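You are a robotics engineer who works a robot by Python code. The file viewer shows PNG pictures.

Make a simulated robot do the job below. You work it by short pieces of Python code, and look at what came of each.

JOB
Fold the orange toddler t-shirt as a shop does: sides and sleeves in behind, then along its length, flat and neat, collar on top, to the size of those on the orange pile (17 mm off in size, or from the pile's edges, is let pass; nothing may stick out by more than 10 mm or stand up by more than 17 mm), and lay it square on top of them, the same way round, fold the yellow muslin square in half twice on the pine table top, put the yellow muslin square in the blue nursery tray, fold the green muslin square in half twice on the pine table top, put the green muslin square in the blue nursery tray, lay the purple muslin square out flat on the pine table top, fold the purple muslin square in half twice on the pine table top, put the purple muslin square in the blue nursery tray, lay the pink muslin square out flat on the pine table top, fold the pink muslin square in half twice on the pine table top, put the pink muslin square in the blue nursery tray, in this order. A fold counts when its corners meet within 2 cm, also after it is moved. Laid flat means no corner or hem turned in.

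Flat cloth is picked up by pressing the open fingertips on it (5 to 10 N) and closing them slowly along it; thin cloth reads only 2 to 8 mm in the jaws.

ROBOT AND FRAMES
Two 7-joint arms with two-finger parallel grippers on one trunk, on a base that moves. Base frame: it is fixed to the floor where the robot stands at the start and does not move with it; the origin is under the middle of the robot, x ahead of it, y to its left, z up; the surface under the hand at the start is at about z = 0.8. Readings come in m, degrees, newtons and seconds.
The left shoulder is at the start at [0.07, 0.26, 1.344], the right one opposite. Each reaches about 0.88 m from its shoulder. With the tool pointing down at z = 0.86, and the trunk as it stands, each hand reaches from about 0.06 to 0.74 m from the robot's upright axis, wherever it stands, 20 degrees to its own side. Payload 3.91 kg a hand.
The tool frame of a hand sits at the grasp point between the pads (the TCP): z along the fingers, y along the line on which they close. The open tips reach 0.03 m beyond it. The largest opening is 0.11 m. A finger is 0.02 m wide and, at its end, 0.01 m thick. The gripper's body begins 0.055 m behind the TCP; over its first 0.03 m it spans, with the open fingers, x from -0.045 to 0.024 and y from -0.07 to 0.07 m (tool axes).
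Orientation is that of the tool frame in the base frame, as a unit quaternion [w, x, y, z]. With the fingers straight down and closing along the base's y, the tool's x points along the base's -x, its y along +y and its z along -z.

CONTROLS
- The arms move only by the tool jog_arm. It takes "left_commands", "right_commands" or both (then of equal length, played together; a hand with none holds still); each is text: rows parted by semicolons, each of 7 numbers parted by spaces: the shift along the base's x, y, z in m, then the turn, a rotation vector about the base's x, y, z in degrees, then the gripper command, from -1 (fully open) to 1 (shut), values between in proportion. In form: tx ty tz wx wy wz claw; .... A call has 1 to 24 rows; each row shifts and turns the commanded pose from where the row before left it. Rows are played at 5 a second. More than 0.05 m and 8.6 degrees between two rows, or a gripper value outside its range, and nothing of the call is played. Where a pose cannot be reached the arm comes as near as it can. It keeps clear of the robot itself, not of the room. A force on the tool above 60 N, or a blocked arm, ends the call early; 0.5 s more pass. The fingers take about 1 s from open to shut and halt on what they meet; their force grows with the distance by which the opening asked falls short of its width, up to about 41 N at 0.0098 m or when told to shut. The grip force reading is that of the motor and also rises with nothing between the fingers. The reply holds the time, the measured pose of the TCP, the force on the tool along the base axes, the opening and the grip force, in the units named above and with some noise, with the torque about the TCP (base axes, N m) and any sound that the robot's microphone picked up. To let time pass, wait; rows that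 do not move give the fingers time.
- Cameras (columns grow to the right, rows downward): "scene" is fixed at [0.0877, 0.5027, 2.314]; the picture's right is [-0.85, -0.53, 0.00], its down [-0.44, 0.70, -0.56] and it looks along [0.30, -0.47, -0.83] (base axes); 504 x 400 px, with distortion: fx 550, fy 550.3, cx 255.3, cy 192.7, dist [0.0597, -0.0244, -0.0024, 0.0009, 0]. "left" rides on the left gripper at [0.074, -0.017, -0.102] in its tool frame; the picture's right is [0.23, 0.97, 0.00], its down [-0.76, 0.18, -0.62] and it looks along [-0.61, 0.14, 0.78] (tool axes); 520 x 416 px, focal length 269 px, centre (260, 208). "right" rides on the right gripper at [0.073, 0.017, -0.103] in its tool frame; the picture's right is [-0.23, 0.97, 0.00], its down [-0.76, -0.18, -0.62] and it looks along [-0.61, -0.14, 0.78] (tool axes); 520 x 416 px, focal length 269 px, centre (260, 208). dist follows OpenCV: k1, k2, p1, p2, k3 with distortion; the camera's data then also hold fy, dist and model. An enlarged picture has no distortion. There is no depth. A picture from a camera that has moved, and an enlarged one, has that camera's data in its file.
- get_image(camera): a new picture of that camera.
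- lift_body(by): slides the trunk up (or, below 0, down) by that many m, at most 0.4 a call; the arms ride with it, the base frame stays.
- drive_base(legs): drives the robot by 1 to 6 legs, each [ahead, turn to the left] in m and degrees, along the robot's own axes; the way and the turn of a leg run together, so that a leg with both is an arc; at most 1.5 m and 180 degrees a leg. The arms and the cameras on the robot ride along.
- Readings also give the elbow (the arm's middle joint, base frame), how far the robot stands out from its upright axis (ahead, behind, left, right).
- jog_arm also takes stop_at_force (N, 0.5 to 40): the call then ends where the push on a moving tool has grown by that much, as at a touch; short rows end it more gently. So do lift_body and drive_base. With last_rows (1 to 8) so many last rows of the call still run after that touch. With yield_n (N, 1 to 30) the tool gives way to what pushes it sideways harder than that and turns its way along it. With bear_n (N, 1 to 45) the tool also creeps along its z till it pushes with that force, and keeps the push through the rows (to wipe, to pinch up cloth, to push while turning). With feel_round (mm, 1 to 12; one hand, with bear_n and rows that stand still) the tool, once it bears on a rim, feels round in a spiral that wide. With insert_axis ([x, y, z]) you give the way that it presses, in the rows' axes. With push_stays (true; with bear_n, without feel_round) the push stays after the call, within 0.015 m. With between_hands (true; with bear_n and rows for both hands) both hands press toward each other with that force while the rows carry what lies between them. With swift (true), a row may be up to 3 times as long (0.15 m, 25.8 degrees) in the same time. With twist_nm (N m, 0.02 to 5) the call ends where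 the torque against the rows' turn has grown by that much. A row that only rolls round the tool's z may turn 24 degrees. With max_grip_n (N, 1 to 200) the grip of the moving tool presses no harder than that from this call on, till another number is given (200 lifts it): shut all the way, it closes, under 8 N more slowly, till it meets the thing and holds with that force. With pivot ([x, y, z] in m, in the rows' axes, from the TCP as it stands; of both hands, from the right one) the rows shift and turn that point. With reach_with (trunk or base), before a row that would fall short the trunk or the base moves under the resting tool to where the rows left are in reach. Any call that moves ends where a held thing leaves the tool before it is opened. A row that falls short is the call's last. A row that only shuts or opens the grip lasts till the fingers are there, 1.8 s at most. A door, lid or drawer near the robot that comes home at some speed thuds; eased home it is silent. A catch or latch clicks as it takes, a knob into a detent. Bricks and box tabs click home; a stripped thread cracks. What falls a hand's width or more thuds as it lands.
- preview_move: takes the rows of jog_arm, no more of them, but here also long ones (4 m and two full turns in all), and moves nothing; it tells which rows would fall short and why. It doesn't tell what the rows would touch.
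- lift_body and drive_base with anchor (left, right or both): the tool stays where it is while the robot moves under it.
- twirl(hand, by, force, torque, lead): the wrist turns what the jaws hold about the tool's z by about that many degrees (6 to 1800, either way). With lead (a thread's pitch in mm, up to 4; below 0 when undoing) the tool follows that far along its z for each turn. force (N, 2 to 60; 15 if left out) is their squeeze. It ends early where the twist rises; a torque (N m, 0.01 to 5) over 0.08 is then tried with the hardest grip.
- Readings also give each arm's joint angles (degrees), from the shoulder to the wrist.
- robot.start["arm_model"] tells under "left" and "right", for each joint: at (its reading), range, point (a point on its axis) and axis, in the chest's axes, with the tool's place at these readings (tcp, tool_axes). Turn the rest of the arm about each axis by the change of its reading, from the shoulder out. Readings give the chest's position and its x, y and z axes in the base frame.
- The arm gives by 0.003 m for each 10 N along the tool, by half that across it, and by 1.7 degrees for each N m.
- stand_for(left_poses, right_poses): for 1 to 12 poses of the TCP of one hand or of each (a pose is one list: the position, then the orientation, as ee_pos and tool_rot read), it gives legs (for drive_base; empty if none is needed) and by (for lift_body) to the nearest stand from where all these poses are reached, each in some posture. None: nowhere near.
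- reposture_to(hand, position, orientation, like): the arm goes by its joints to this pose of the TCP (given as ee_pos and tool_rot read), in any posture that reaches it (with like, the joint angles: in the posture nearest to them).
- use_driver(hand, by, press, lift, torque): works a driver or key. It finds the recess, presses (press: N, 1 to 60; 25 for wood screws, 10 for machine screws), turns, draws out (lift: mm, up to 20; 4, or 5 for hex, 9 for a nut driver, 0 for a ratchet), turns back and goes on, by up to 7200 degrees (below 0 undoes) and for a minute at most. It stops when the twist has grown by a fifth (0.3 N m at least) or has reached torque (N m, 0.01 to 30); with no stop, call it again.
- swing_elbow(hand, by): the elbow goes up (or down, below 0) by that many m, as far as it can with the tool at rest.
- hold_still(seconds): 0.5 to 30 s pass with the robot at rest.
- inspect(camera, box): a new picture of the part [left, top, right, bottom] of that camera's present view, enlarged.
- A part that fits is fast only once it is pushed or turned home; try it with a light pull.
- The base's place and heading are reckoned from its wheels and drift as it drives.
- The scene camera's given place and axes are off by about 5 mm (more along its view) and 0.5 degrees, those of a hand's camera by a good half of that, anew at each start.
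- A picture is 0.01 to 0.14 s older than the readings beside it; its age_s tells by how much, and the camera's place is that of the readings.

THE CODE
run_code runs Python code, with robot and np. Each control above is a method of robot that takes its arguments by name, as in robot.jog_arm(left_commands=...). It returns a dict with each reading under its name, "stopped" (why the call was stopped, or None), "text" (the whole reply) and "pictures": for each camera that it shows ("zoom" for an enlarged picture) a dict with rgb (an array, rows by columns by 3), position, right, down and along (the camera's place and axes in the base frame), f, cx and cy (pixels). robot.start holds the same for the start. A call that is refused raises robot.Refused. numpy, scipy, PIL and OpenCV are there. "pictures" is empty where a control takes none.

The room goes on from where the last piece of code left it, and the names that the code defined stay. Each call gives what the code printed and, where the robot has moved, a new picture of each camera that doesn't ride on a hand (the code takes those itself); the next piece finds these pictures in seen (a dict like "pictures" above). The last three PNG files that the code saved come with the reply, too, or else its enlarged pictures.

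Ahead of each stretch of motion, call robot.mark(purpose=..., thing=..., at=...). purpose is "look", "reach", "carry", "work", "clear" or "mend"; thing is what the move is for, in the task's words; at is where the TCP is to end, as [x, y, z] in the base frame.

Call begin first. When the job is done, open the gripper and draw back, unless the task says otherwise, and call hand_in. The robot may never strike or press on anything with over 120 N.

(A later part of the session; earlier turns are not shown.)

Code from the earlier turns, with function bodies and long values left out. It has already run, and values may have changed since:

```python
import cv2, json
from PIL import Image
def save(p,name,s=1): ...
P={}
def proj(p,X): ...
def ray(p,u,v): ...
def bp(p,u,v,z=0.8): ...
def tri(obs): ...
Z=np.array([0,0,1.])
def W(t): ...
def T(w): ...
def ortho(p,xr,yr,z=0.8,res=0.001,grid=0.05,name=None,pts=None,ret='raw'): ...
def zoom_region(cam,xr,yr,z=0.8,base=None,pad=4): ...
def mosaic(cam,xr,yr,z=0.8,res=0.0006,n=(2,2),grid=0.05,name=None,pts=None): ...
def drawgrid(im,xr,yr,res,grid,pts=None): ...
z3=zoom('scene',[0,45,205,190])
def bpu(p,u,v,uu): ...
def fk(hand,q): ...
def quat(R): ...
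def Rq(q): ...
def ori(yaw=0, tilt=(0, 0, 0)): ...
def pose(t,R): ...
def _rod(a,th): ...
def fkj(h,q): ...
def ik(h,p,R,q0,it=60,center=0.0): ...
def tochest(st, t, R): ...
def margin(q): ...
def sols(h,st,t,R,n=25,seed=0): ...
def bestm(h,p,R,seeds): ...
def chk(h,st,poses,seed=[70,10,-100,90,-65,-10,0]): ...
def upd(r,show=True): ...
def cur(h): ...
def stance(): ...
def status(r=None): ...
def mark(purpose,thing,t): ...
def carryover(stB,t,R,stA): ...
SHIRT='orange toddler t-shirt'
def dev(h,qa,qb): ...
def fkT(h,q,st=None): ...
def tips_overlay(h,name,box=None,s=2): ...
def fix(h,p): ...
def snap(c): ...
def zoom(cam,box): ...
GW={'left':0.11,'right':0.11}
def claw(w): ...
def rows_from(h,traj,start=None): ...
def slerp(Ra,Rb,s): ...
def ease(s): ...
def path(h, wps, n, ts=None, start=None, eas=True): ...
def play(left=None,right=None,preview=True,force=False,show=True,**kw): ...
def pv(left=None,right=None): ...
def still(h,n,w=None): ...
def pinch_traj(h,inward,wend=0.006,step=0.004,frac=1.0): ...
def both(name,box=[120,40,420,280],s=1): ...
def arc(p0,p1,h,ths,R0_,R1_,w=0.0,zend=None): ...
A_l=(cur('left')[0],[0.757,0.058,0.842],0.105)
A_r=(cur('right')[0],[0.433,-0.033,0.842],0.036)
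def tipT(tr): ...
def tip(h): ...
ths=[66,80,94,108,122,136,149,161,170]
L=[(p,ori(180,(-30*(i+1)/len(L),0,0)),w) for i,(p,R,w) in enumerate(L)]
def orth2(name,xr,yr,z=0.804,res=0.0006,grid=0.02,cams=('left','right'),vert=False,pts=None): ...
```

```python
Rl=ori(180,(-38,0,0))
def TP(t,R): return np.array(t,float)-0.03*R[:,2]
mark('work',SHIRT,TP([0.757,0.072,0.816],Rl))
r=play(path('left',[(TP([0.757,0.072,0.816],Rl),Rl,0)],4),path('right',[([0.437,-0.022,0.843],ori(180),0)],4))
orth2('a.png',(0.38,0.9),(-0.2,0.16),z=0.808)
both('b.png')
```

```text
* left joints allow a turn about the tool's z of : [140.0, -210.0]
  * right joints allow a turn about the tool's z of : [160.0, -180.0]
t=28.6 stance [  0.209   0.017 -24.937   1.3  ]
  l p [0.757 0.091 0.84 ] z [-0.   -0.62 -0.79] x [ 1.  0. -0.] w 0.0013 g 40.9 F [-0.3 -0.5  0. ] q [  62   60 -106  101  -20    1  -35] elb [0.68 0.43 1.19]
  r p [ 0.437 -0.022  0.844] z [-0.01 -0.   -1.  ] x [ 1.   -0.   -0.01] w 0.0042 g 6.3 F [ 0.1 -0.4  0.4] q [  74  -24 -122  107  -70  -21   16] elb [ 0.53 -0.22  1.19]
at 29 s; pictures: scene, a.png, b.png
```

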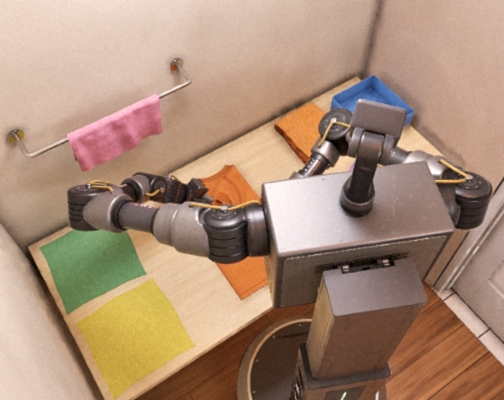

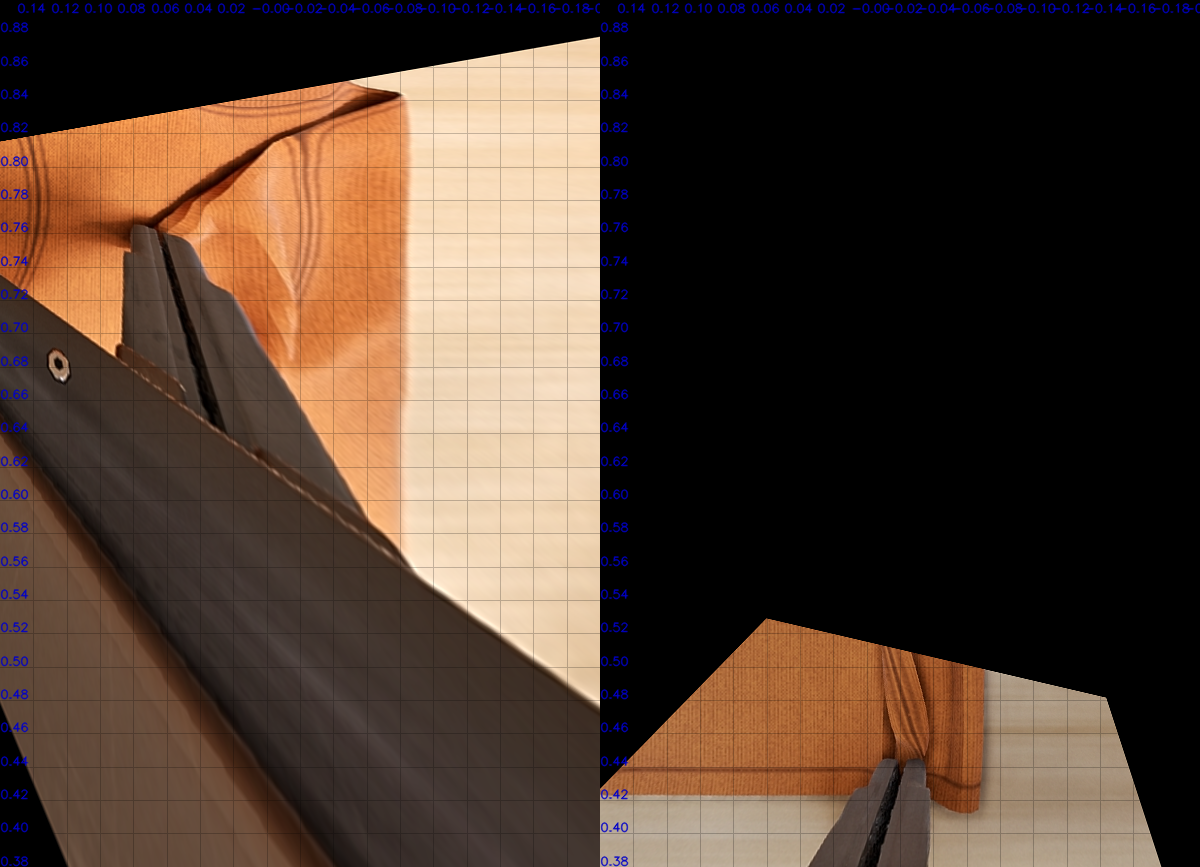

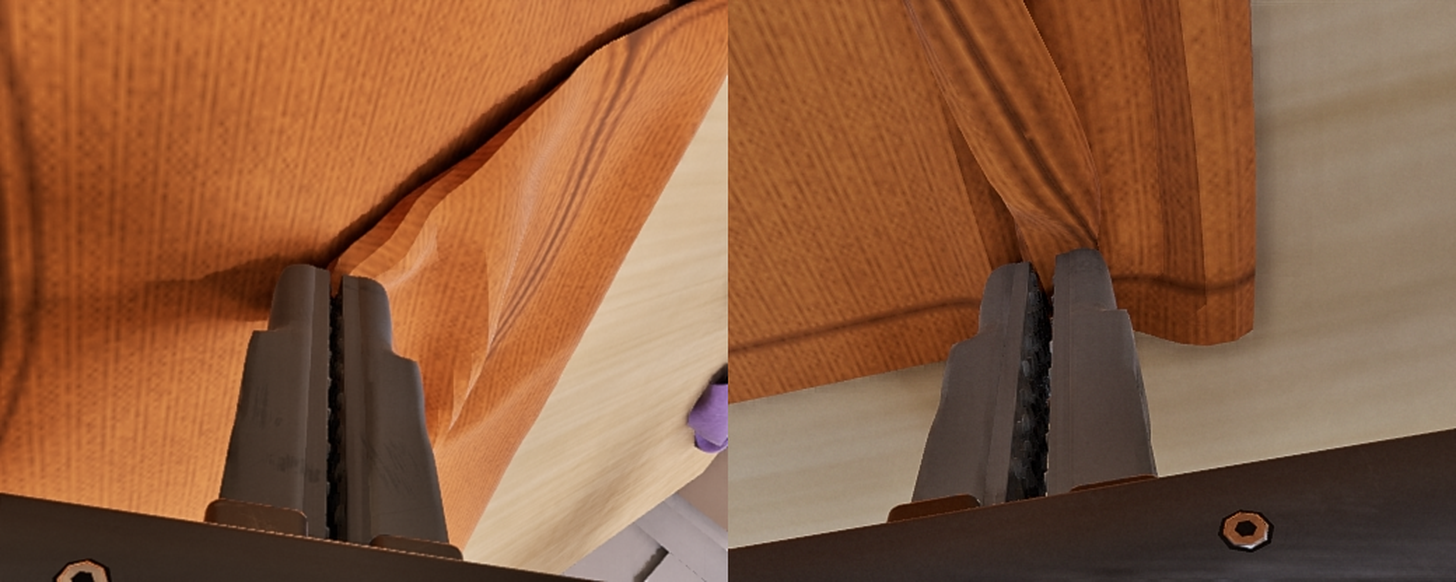

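```python
mark('clear',SHIRT,[0.757,0.12,0.90])
pl,Rl=cur('left'); pr,Rr=cur('right')
L=[(pl+[0,0.002,0.001],Rl,0.014),(pl+[0,0.006,0.003],Rl,0.026),(pl+[0,0.012,0.006],Rl,0.03),(pl+[0,0.022,0.016],Rl,0.03),(pl+[0,0.034,0.035],ori(180,(-33,0,0)),0.03),(pl+[0,0.04,0.06],ori(180,(-27,0,0)),0.03)]
R_=[(pr+[0,0.0,0.0],Rr,0.014),(pr+[0,0.001,0.001],Rr,0.026),(pr+[0,0.002,0.004],Rr,0.03),(pr+[0,0.002,0.014],Rr,0.03),(pr+[0,-0.002,0.035],Rr,0.03),(pr+[0,-0.01,0.06],Rr,0.03)]
r=play(L,R_)
orth2('a.png',(0.38,0.9),(-0.2,0.16),z=0.808)
both('b.png')
save(zoom('scene',[140,110,340,270]),'c.png',2)
```

```text
* left joints allow a turn about the tool's z of : [150.0, -200.0]
  * right joints allow a turn about the tool's z of : [150.0, -190.0]
t=30.8 stance [  0.209   0.017 -24.937   1.301]
  l p [0.757 0.131 0.9  ] z [ 0.01 -0.45 -0.89] x [1.   0.   0.01] w 0.0306 g 0.1 F [ 0.  -0.1 -0.2] q [  76   65 -108  111  -38   -5  -26] elb [0.68 0.45 1.25]
  r p [ 0.437 -0.032  0.904] z [ 0. -0. -1.] x [ 1. -0.  0.] w 0.0300 g 0.1 F [-0.   0.1  0.2] q [  82  -24 -116  117  -73  -16   24] elb [ 0.54 -0.23  1.24]
at 31 s; pictures: scene, a.png, b.png, c.png
```

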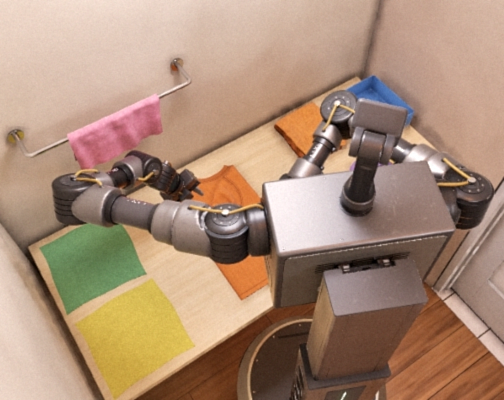

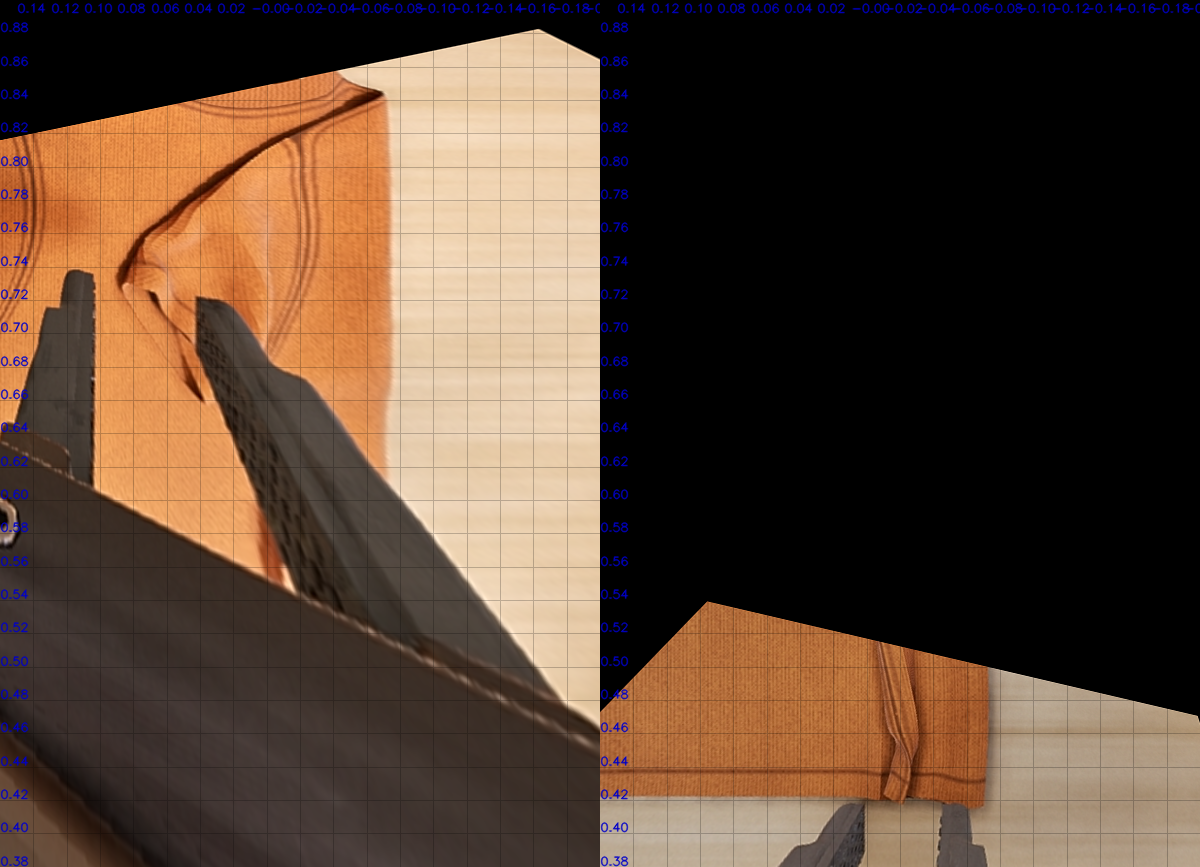

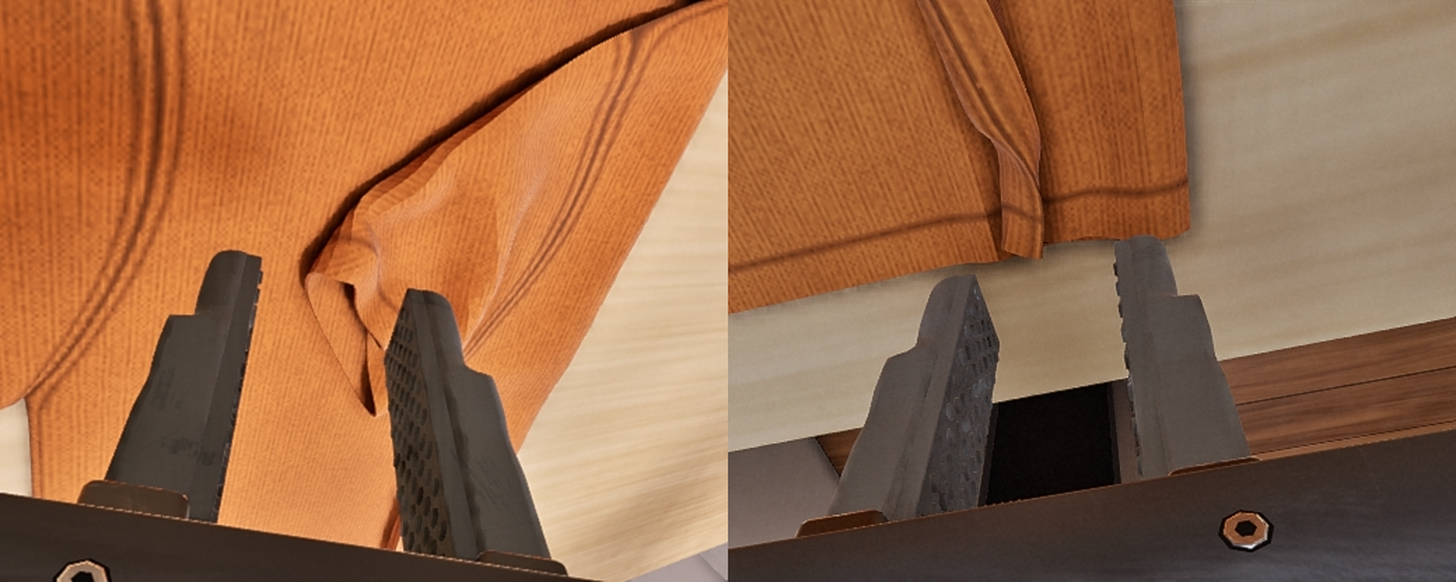

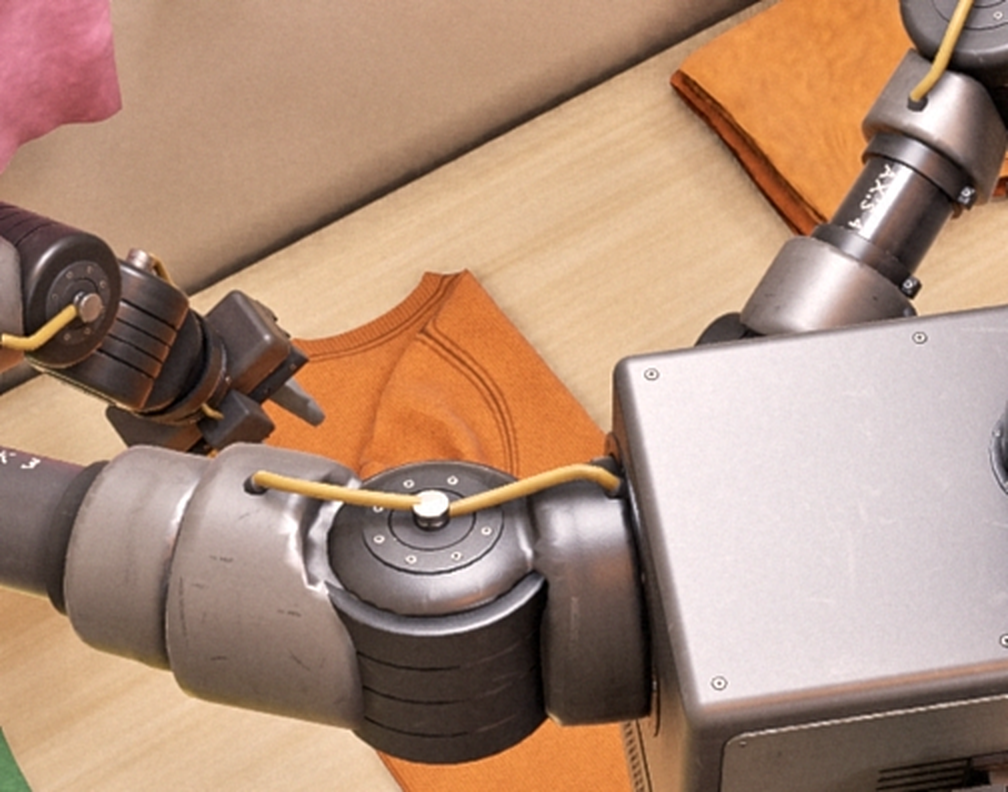

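```python
save(zoom('right',[180,0,380,160]),'a.png',2)
save(zoom('left',[170,60,400,300]),'b.png',2)
P['r1']=snap('right'); P['l1']=snap('left')
```

```text
at 31 s; pictures: a.png, b.png
```

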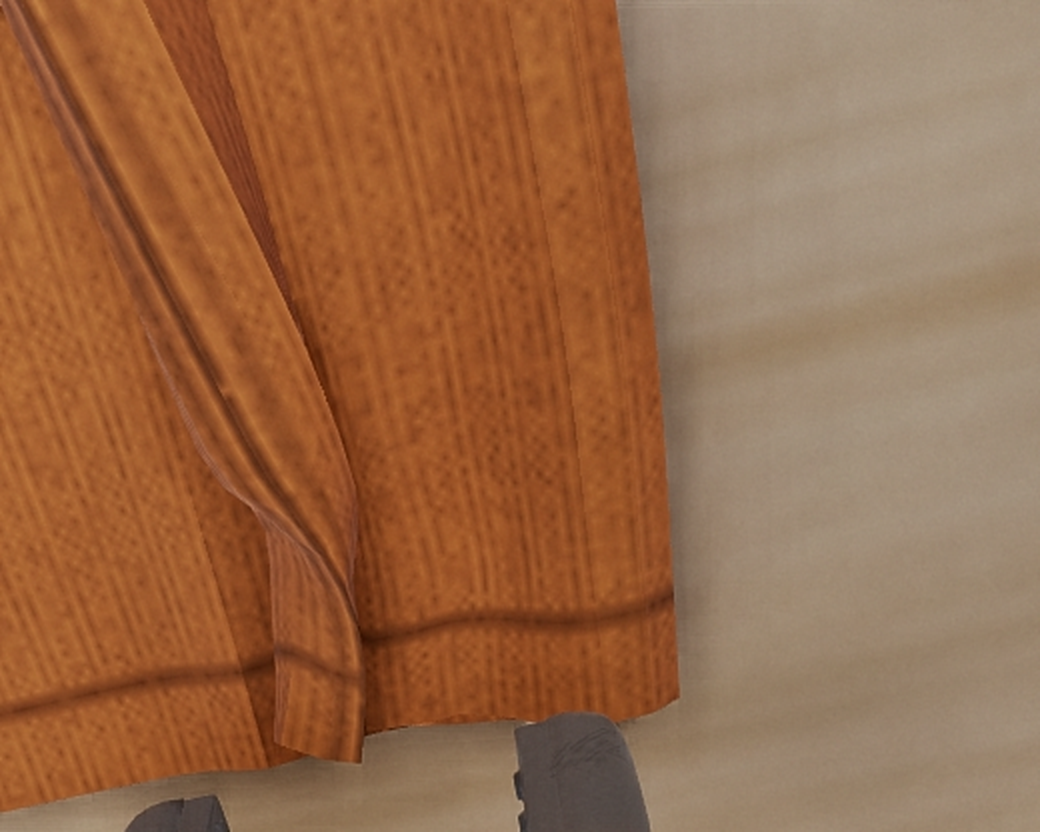

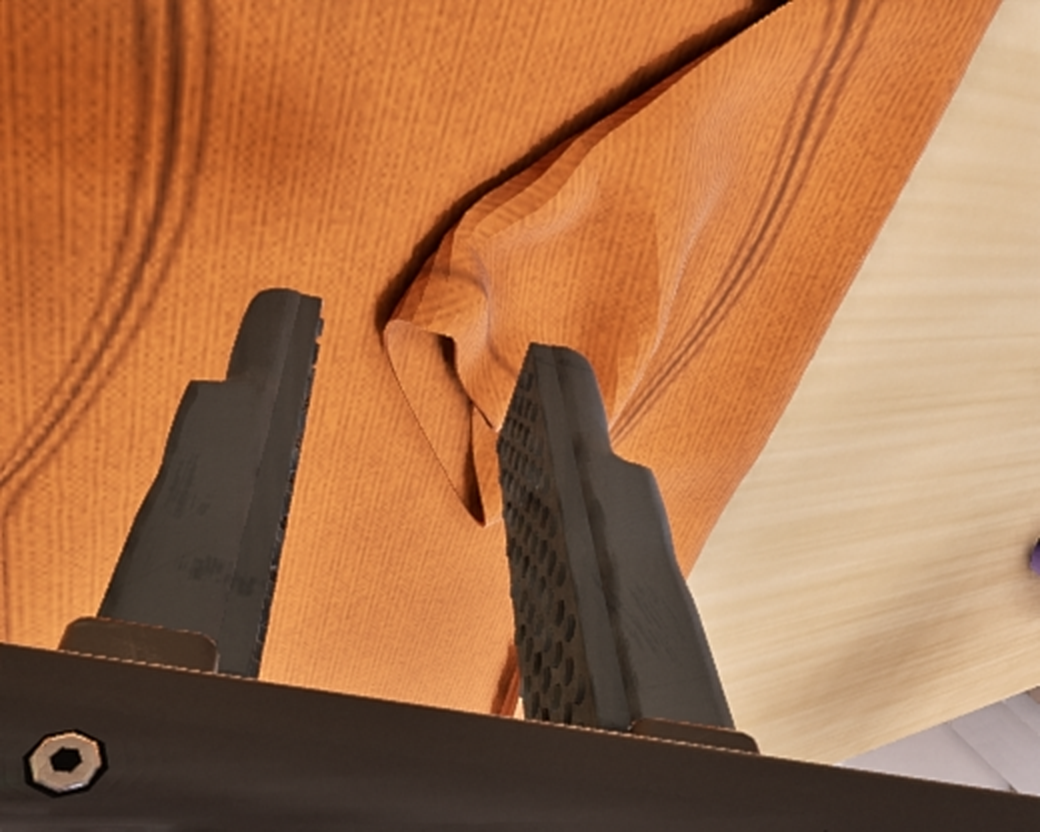

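```python
for uu in (0.865,0.878): print([bpu(z3,a/2,b/2,uu).round(3) for a,b in [(398,660),(797,468),(327,480),(766,277)]])
stA=stance(); stC=(stA[0],stA[1],25,1.30)
tl,Rl=carryover(stC,[0.435,0.165,0.92],ori(180),stA); tr_,Rr=carryover(stC,[0.757,0.256,0.91],ori(180),stA)
print(tl,tr_)
L=path('left',[([0.66,0.10,0.93],None,0.026),(tl,Rl,0.026)],12); L=[(p,slerp(cur('left')[1],Rl,ease((i+1)/12)),w) for i,(p,R,w) in enumerate(L)]
R_=path('right',[([0.50,-0.13,0.925],None,0.028),(tr_,Rr,0.028)],12); R_=[(p,slerp(cur('right')[1],Rr,ease((i+1)/12)),w) for i,(p,R,w) in enumerate(R_)]
pv(L,R_)
```

```text
[array([0.865, 0.388, 1.113]), array([0.865, 0.142, 1.11 ]), array([0.865, 0.385, 1.262]), array([0.865, 0.137, 1.262])]
[array([0.878, 0.387, 1.097]), array([0.878, 0.138, 1.095]), array([0.878, 0.383, 1.248]), array([0.878, 0.132, 1.248])]
[ 0.468 -0.061  0.921] [ 0.745 -0.249  0.911]
every row is in reach
at 31 s; pictures: scene
```

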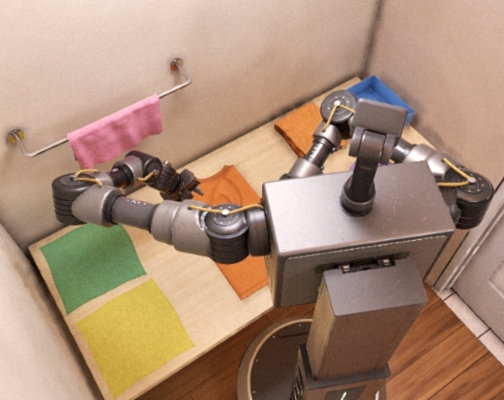

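```python
def path2(h,pts,Rend,w,n):
    R0_=cur(h)[1]; L=path(h,[(p,None,w) for p in pts],n)
    return [(p,slerp(R0_,Rend,ease((i+1)/n)),ww) for i,(p,R,ww) in enumerate(L)]
tr_,Rr=carryover(stC,[0.715,0.24,0.92],ori(180),stA)
mark('reach',SHIRT,[0.757,0.256,0.85])
r=play(path2('left',[[0.66,0.10,0.93],tl],Rl,0.026,10),path2('right',[[0.50,-0.13,0.925],tr_],Rr,0.028,10))
P['l2']=snap('left');P['r2']=snap('right')
upd(robot.drive_base(legs=[[0,50]]))
for c in ('left','right'): P[c]=snap(c)
orth2('a.png',(0.34,0.9),(-0.1,0.34),z=0.803,res=0.0007)
save(zoom('scene',[140,110,340,270]),'c.png',2)
```

```text
* left joints allow a turn about the tool's z of : [190.0, -150.0]
  * right joints allow a turn about the tool's z of : [170.0, -200.0]
t=33.5 stance [  0.209   0.017 -24.933   1.3  ]
  l p [ 0.467 -0.061  0.921] z [-0.01  0.   -1.  ] x [ 0.64 -0.77 -0.01] w 0.0276 g 0.1 F [0.1 0.  0. ] q [  87   -8 -116  130  -71  -19   20] elb [ 0.68 -0.01  1.26]
  r p [ 0.705 -0.226  0.921] z [ 0.  0. -1.] x [ 0.64 -0.76  0.  ] w 0.0272 g 0.1 F [ 0.2 -0.  -0.2] q [  88   -4 -114   68  -67    7    9] elb [ 0.53 -0.35  1.27]
t=36.3 stance [ 0.21   0.016 25.232  1.3  ]
  l p [0.435 0.164 0.921] z [-0.01 -0.01 -1.  ] x [ 1.    0.   -0.01] w 0.0276 g 0.0 F [-0.   0.1  0. ] q [  86   -8 -116  129  -71  -19   20] elb [0.53 0.37 1.26]
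  r p [0.714 0.242 0.921] z [-0.  0. -1.] x [ 1.    0.01 -0.  ] w 0.0272 g 0.0 F [-0.2  0.2 -0.1] q [  88   -4 -114   68  -67    7    9] elb [0.7  0.02 1.27]
at 36 s; pictures: scene, a.png, c.png
```

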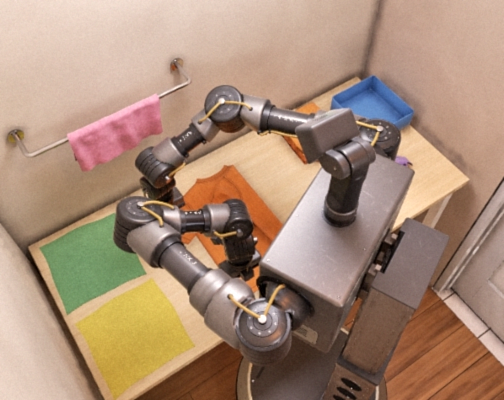

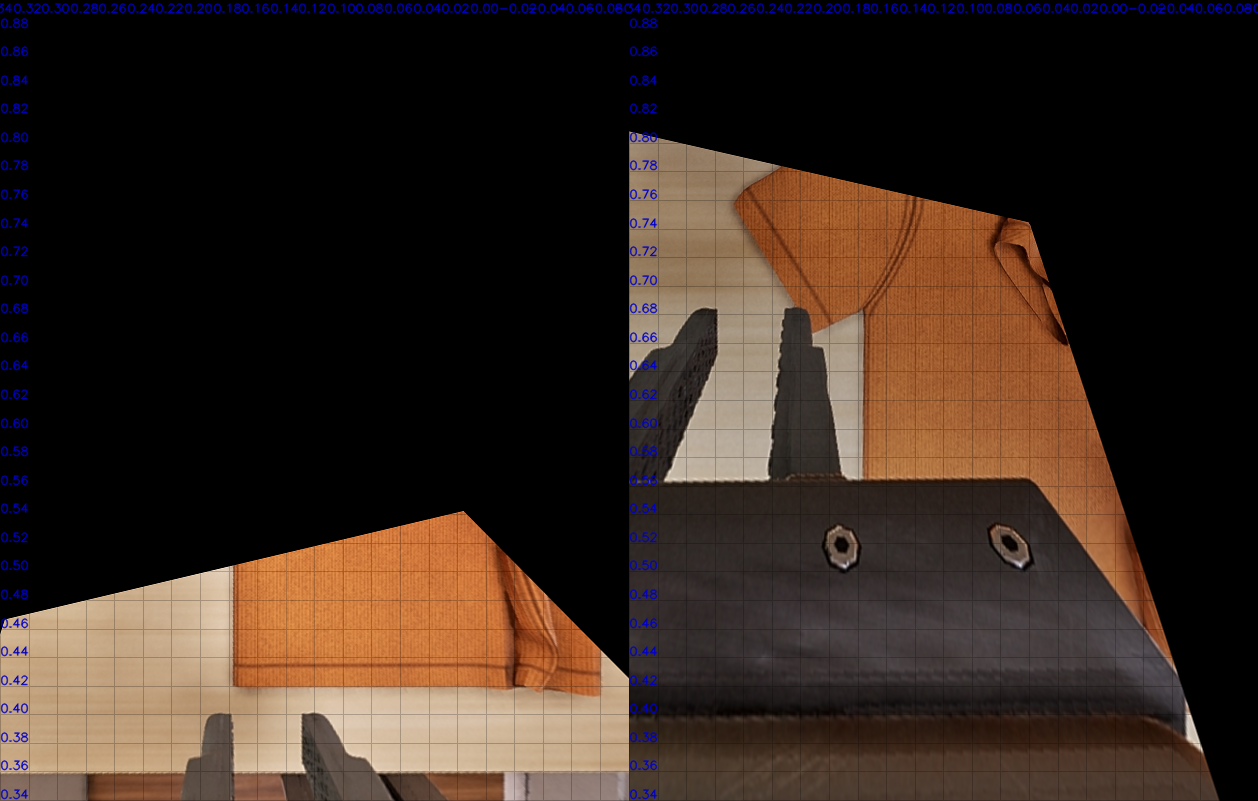

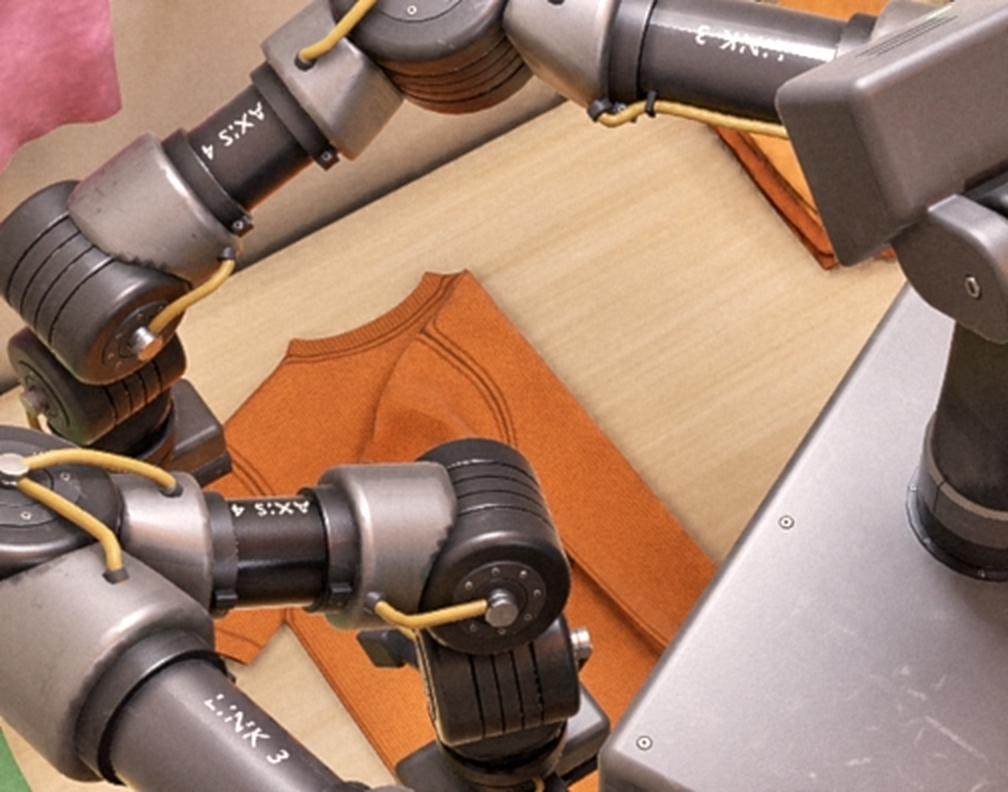

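```python
def drawgrid(im,xr,yr,res,grid,pts=None):
    im=im.copy(); ov=im.copy()
    if grid:
        gxs=np.arange(np.ceil(xr[0]/grid-1e-6)*grid,xr[1],grid); gys=np.arange(np.ceil(yr[0]/grid-1e-6)*grid,yr[1],grid)
        for gx in gxs:
            r=int(round((xr[1]-gx)/res)); cv2.line(ov,(0,r),(im.shape[1],r),(0,0,0),1)
        for gy in gys:
            c=int(round((yr[1]-gy)/res)); cv2.line(ov,(c,0),(c,im.shape[0]),(0,0,0),1)
        im=cv2.addWeighted(im,0.8,ov,0.2,0)
        def txt(s,o):
            cv2.putText(im,s,o,0,0.4,(255,255,255),3,cv2.LINE_AA); cv2.putText(im,s,o,0,0.4,(0,0,160),1,cv2.LINE_AA)
        for gx in gxs: txt('%.2f'%gx,(0,int(round((xr[1]-gx)/res))+4))
        k=int(np.ceil(42/(grid/res)))
        for gy in gys:
            if int(round(gy/grid))%k==0: txt('%.2f'%gy,(int(round((yr[1]-gy)/res))-17,12))
    if pts is not None:
        for q in pts: cv2.circle(im,(int(round((yr[1]-q[1])/res)),int(round((xr[1]-q[0])/res))),3,(255,0,0),-1)
    return im
def ortho(p,xr,yr,z=0.8,res=0.001,grid=0.05,name=None,pts=None,ret='raw'):
    xs=np.arange(xr[1],xr[0],-res); ys=np.arange(yr[1],yr[0],-res)
    Y,X=np.meshgrid(ys,xs); uv=proj(p,W(np.stack([X,Y,np.full_like(X,z)],-1))).astype(np.float32)
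    raw=cv2.remap(p['rgb'],uv[...,0],uv[...,1],cv2.INTER_CUBIC)
    im=drawgrid(raw,xr,yr,res,grid,pts) if (name or ret=='im') else None
    if name: Image.fromarray(im).save(name)
    return raw if ret=='raw' else im
_old_status=status
def status(r=None):
    if r is not None: r={k:v for k,v in r.items() if 'joints allow' not in k}
    _old_status(r)
mark('reach',SHIRT,[0.757,0.248,0.832])
r=play(path('left',[([0.434,0.1655,0.87],ori(180),0.027),([0.434,0.1655,0.836],None,None)],6),path('right',[([0.752,0.247,0.87],ori(180),0.028),([0.758,0.248,0.836],None,None)],6))
if r:
    r=play(still('left',5),still('right',5),bear_n=7)
    both('a.png',[170,90,370,250])
```

```text
t=38.0 stance [ 0.209  0.017 25.198  1.3  ]
  l p [0.433 0.166 0.836] z [ 0. -0. -1.] x [1. 0. 0.] w 0.0276 g 0.0 F [ 0.  -0.1  0.2] q [  75   -6 -124  118  -68  -28    8] elb [0.51 0.37 1.19]
  r p [0.758 0.248 0.836] z [-0.  0. -1.] x [ 1.    0.01 -0.  ] w 0.0272 g 0.1 F [-0.   0.1  0. ] q [  78  -12 -124   39  -60   15   -6] elb [0.66 0.06 1.21]
  * left_mean force : [0.29, 0.16, 3.56]
  * right_mean force : [-0.32, -0.14, 4.4]
t=39.2 stance [ 0.208  0.016 25.198  1.301]
  l p [0.433 0.166 0.832] z [ 0.01 -0.01 -1.  ] x [1.   0.   0.01] w 0.0274 g 0.2 F [0.5 1.2 8. ] q [  74   -6 -124  117  -67  -29    7] elb [0.51 0.37 1.18]
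  r p [0.758 0.248 0.833] z [-0.  0. -1.] x [ 1. -0. -0.] w 0.0270 g 0.0 F [-0.5 -0.6  8.2] q [  77  -13 -125   37  -59   16   -6] elb [0.65 0.06 1.2 ]
at 39 s; pictures: scene, a.png
```

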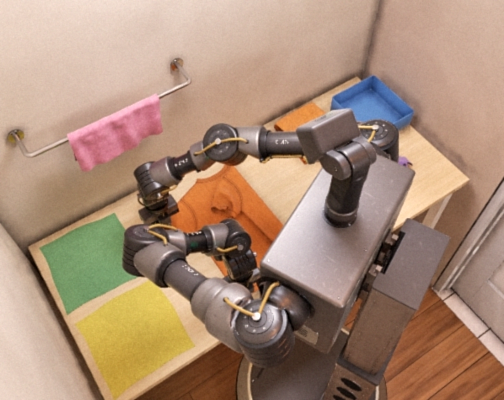

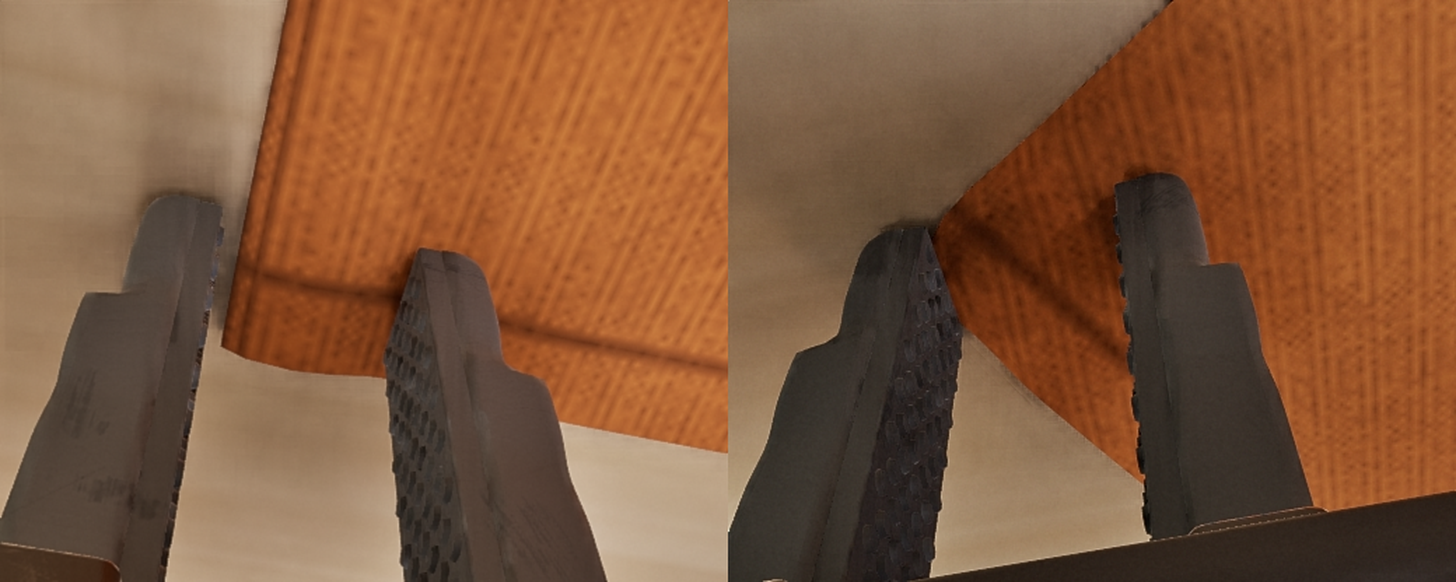

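```python
mark('reach',SHIRT,[0.758,0.237,0.832])
L=pinch_traj('left',[0,-1,0]); R_=pinch_traj('right',[0,-1,0])
r=play(L[:3],R_[:3],bear_n=7); both('a.png',[170,90,370,250])
def rebase(h,tr,done):
    d=cur(h)[0]-done[-1][0]; d[:2]=0; return [(p+d,R,w) for p,R,w in tr]
r=play(rebase('left',L[3:],L[:3]),rebase('right',R_[3:],R_[:3]),bear_n=7); both('b.png',[170,90,370,250])
```

```text
t=40.2 stance [ 0.208  0.017 25.209  1.3  ]
  l p [0.433 0.161 0.832] z [ 0.   -0.01 -1.  ] x [ 1. -0.  0.] w 0.0152 g 0.0 F [0.4 1.5 6.7] q [  74   -7 -124  117  -67  -28    7] elb [0.51 0.37 1.18]
  r p [0.758 0.244 0.833] z [ 0.  0. -1.] x [ 1. -0.  0.] w 0.0163 g 0.1 F [-0.3  1.3  7.2] q [  77  -11 -124   41  -59   14   -5] elb [0.66 0.05 1.2 ]
  * left_mean force : [0.16, 0.54, 7.73]
  * right_mean force : [0.47, 0.83, 6.3]
t=41.2 stance [ 0.208  0.016 25.192  1.3  ]
  l p [0.433 0.154 0.832] z [ 0.01  0.   -1.  ] x [ 1.   -0.    0.01] w 0.0025 g 41.2 F [-0.9  0.9  7. ] q [  74   -8 -124  116  -68  -28    8] elb [0.51 0.36 1.18]
  r p [0.758 0.236 0.833] z [-0.  0. -1.] x [ 1.   -0.01 -0.  ] w 0.0013 g 41.3 F [0.1 1.  6.5] q [  78  -10 -123   43  -59   13   -5] elb [0.67 0.04 1.21]
at 41 s; pictures: scene, a.png, b.png
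```

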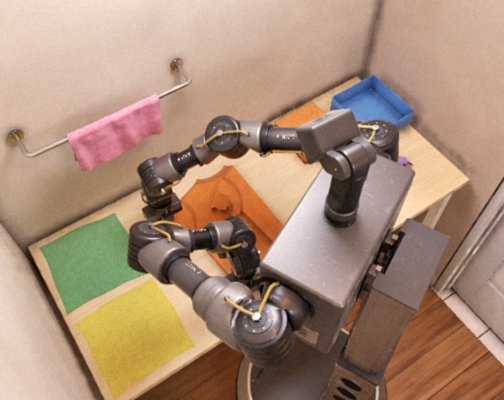

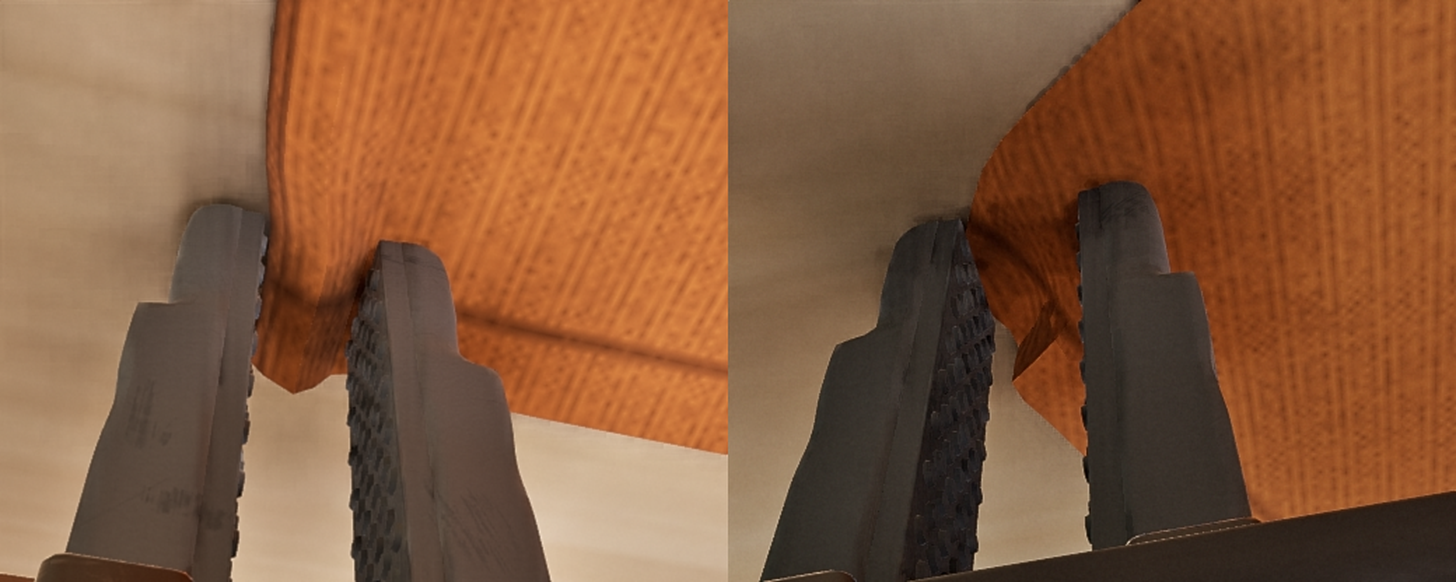

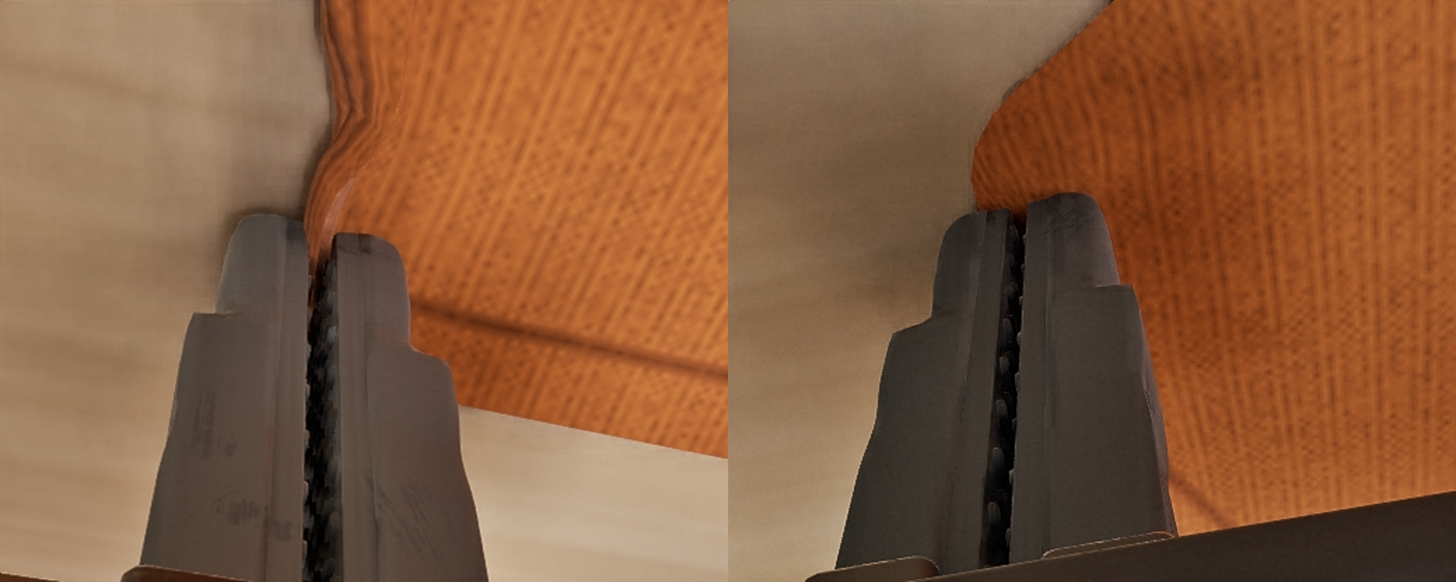

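```python
ths=[6,16,28,41,55,70,85,100,115,129,143,156,167,175,180]
Lh=arc(cur('left')[0],[0.437,0.049,0.844],0.038,ths,ori(180),ori(180))
Rs=arc(tip('right'),[0.758,-0.043,0.822],0.105,ths,ori(180),ori(180))
Rs=tipT([(p,ori(180,(38*np.clip((th-45)/135,0,1),0,0)),w) for th,(p,R,w) in zip(ths,Rs)])
mark('work',SHIRT,Rs[-1][0])
r=play(Lh,Rs)
orth2('a.png',(0.38,0.9),(-0.14,0.2),z=0.808)
both('b.png')
```

```text
t=45.2 stance [ 0.209  0.016 25.198  1.301]
  l p [0.437 0.049 0.842] z [-0. -0. -1.] x [ 1.    0.01 -0.  ] w 0.0023 g 40.8 F [-0.  -0.2  0.3] q [  71  -23 -120  106  -73  -22   15] elb [0.52 0.26 1.18]
  r p [ 0.758 -0.062  0.842] z [-0.    0.61 -0.79] x [1.   0.01 0.  ] w 0.0011 g 41.7 F [ 0.1  0.  -0.2] q [  68   60 -113  101  -17    1  -34] elb [ 0.69 -0.39  1.21]
at 45 s; pictures: scene, a.png, b.png
```

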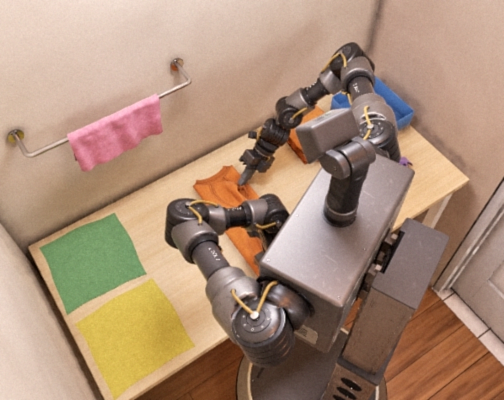

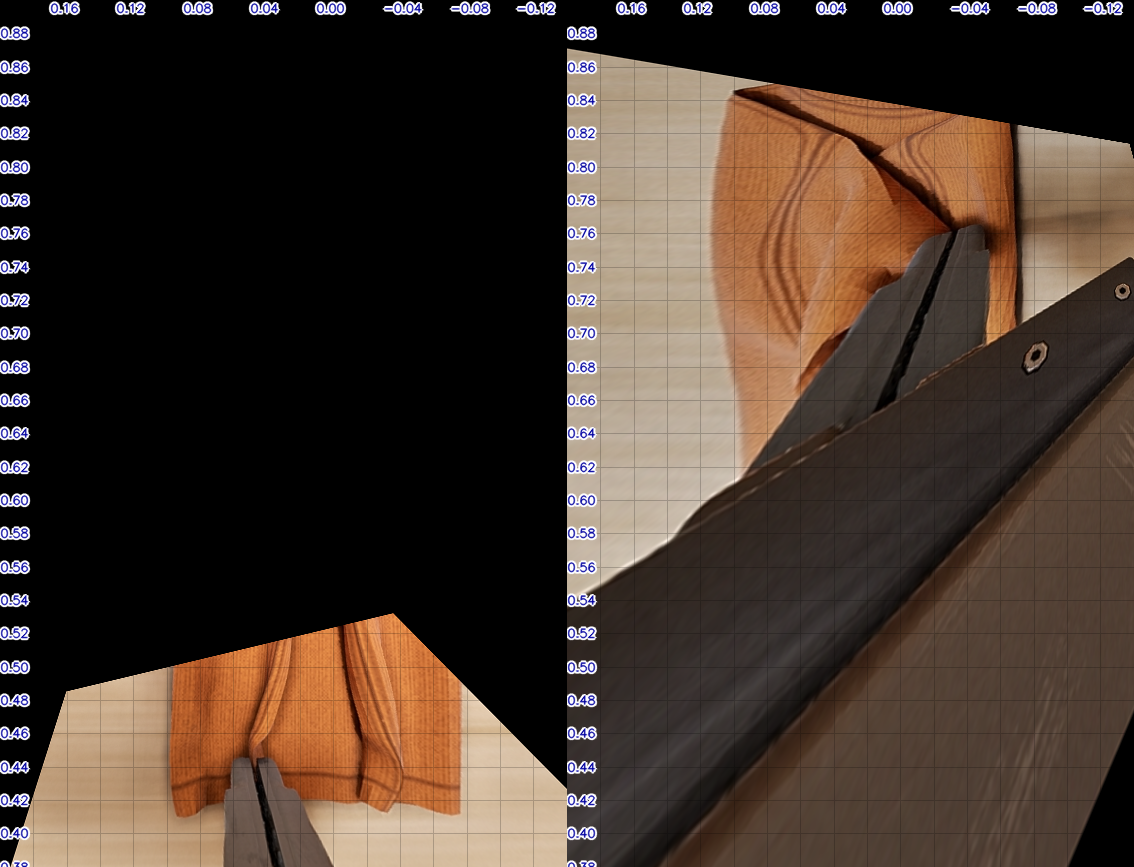

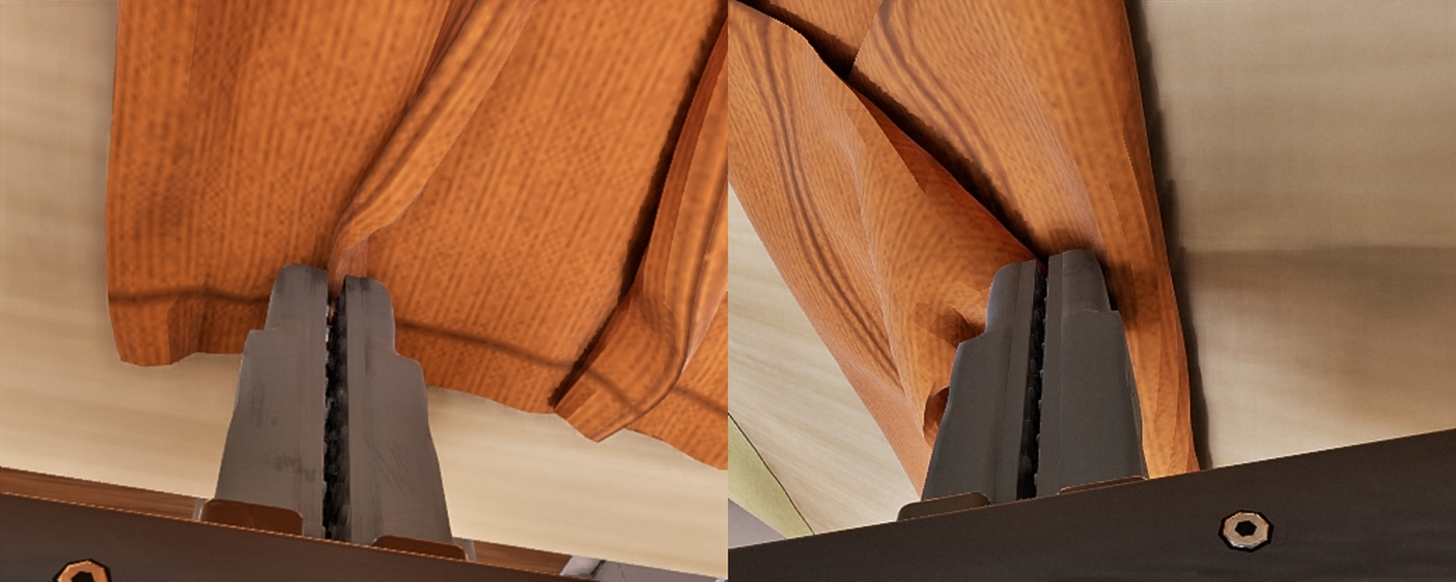

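```python
mark('clear',SHIRT,[0.758,-0.11,0.93])
pl,Rl=cur('left'); pr,Rr=cur('right')
R_=[(pr+[0,-0.002,-0.001],Rr,0.014),(pr+[0,-0.006,0.002],Rr,0.026),(pr+[0,-0.012,0.006],Rr,0.03),(pr+[0,-0.022,0.016],Rr,0.03),(pr+[0,-0.034,0.037],ori(180,(33,0,0)),0.03),(pr+[0.002,-0.042,0.065],ori(180,(26,0,0)),0.03),(pr+[0.006,-0.046,0.09],ori(180,(19,0,0)),0.03)]
L=[(pl+[0,0.0,0.0],Rl,0.014),(pl+[0,-0.001,0.001],Rl,0.026),(pl+[0,-0.002,0.005],Rl,0.03),(pl+[0,-0.002,0.016],Rl,0.03),(pl+[0.003,0.004,0.038],Rl,0.03),(pl+[0.015,0.02,0.066],Rl,0.03),(pl+[0.03,0.04,0.09],Rl,0.03)]
r=play(L,R_)
orth2('a.png',(0.38,0.9),(-0.14,0.2),z=0.808)
save(zoom('scene',[170,140,310,280]),'c.png',2)
both('b.png',[0,0,520,300])
```

```text
t=47.8 stance [ 0.209  0.016 25.198  1.301]
  l p [0.467 0.09  0.931] z [-0. -0. -1.] x [ 1.    0.01 -0.  ] w 0.0300 g 0.1 F [ 0.  -0.1  0. ] q [  88  -18 -112  118  -71  -12   19] elb [0.54 0.3  1.28]
  r p [ 0.764 -0.107  0.932] z [ 0.01  0.33 -0.94] x [ 1.   -0.01  0.01] w 0.0296 g 0.0 F [ 0.3  0.1 -0.1] q [  87   63 -112  114  -48   -6  -19] elb [ 0.7  -0.4   1.28]
at 48 s; pictures: scene, a.png, c.png, b.png
```

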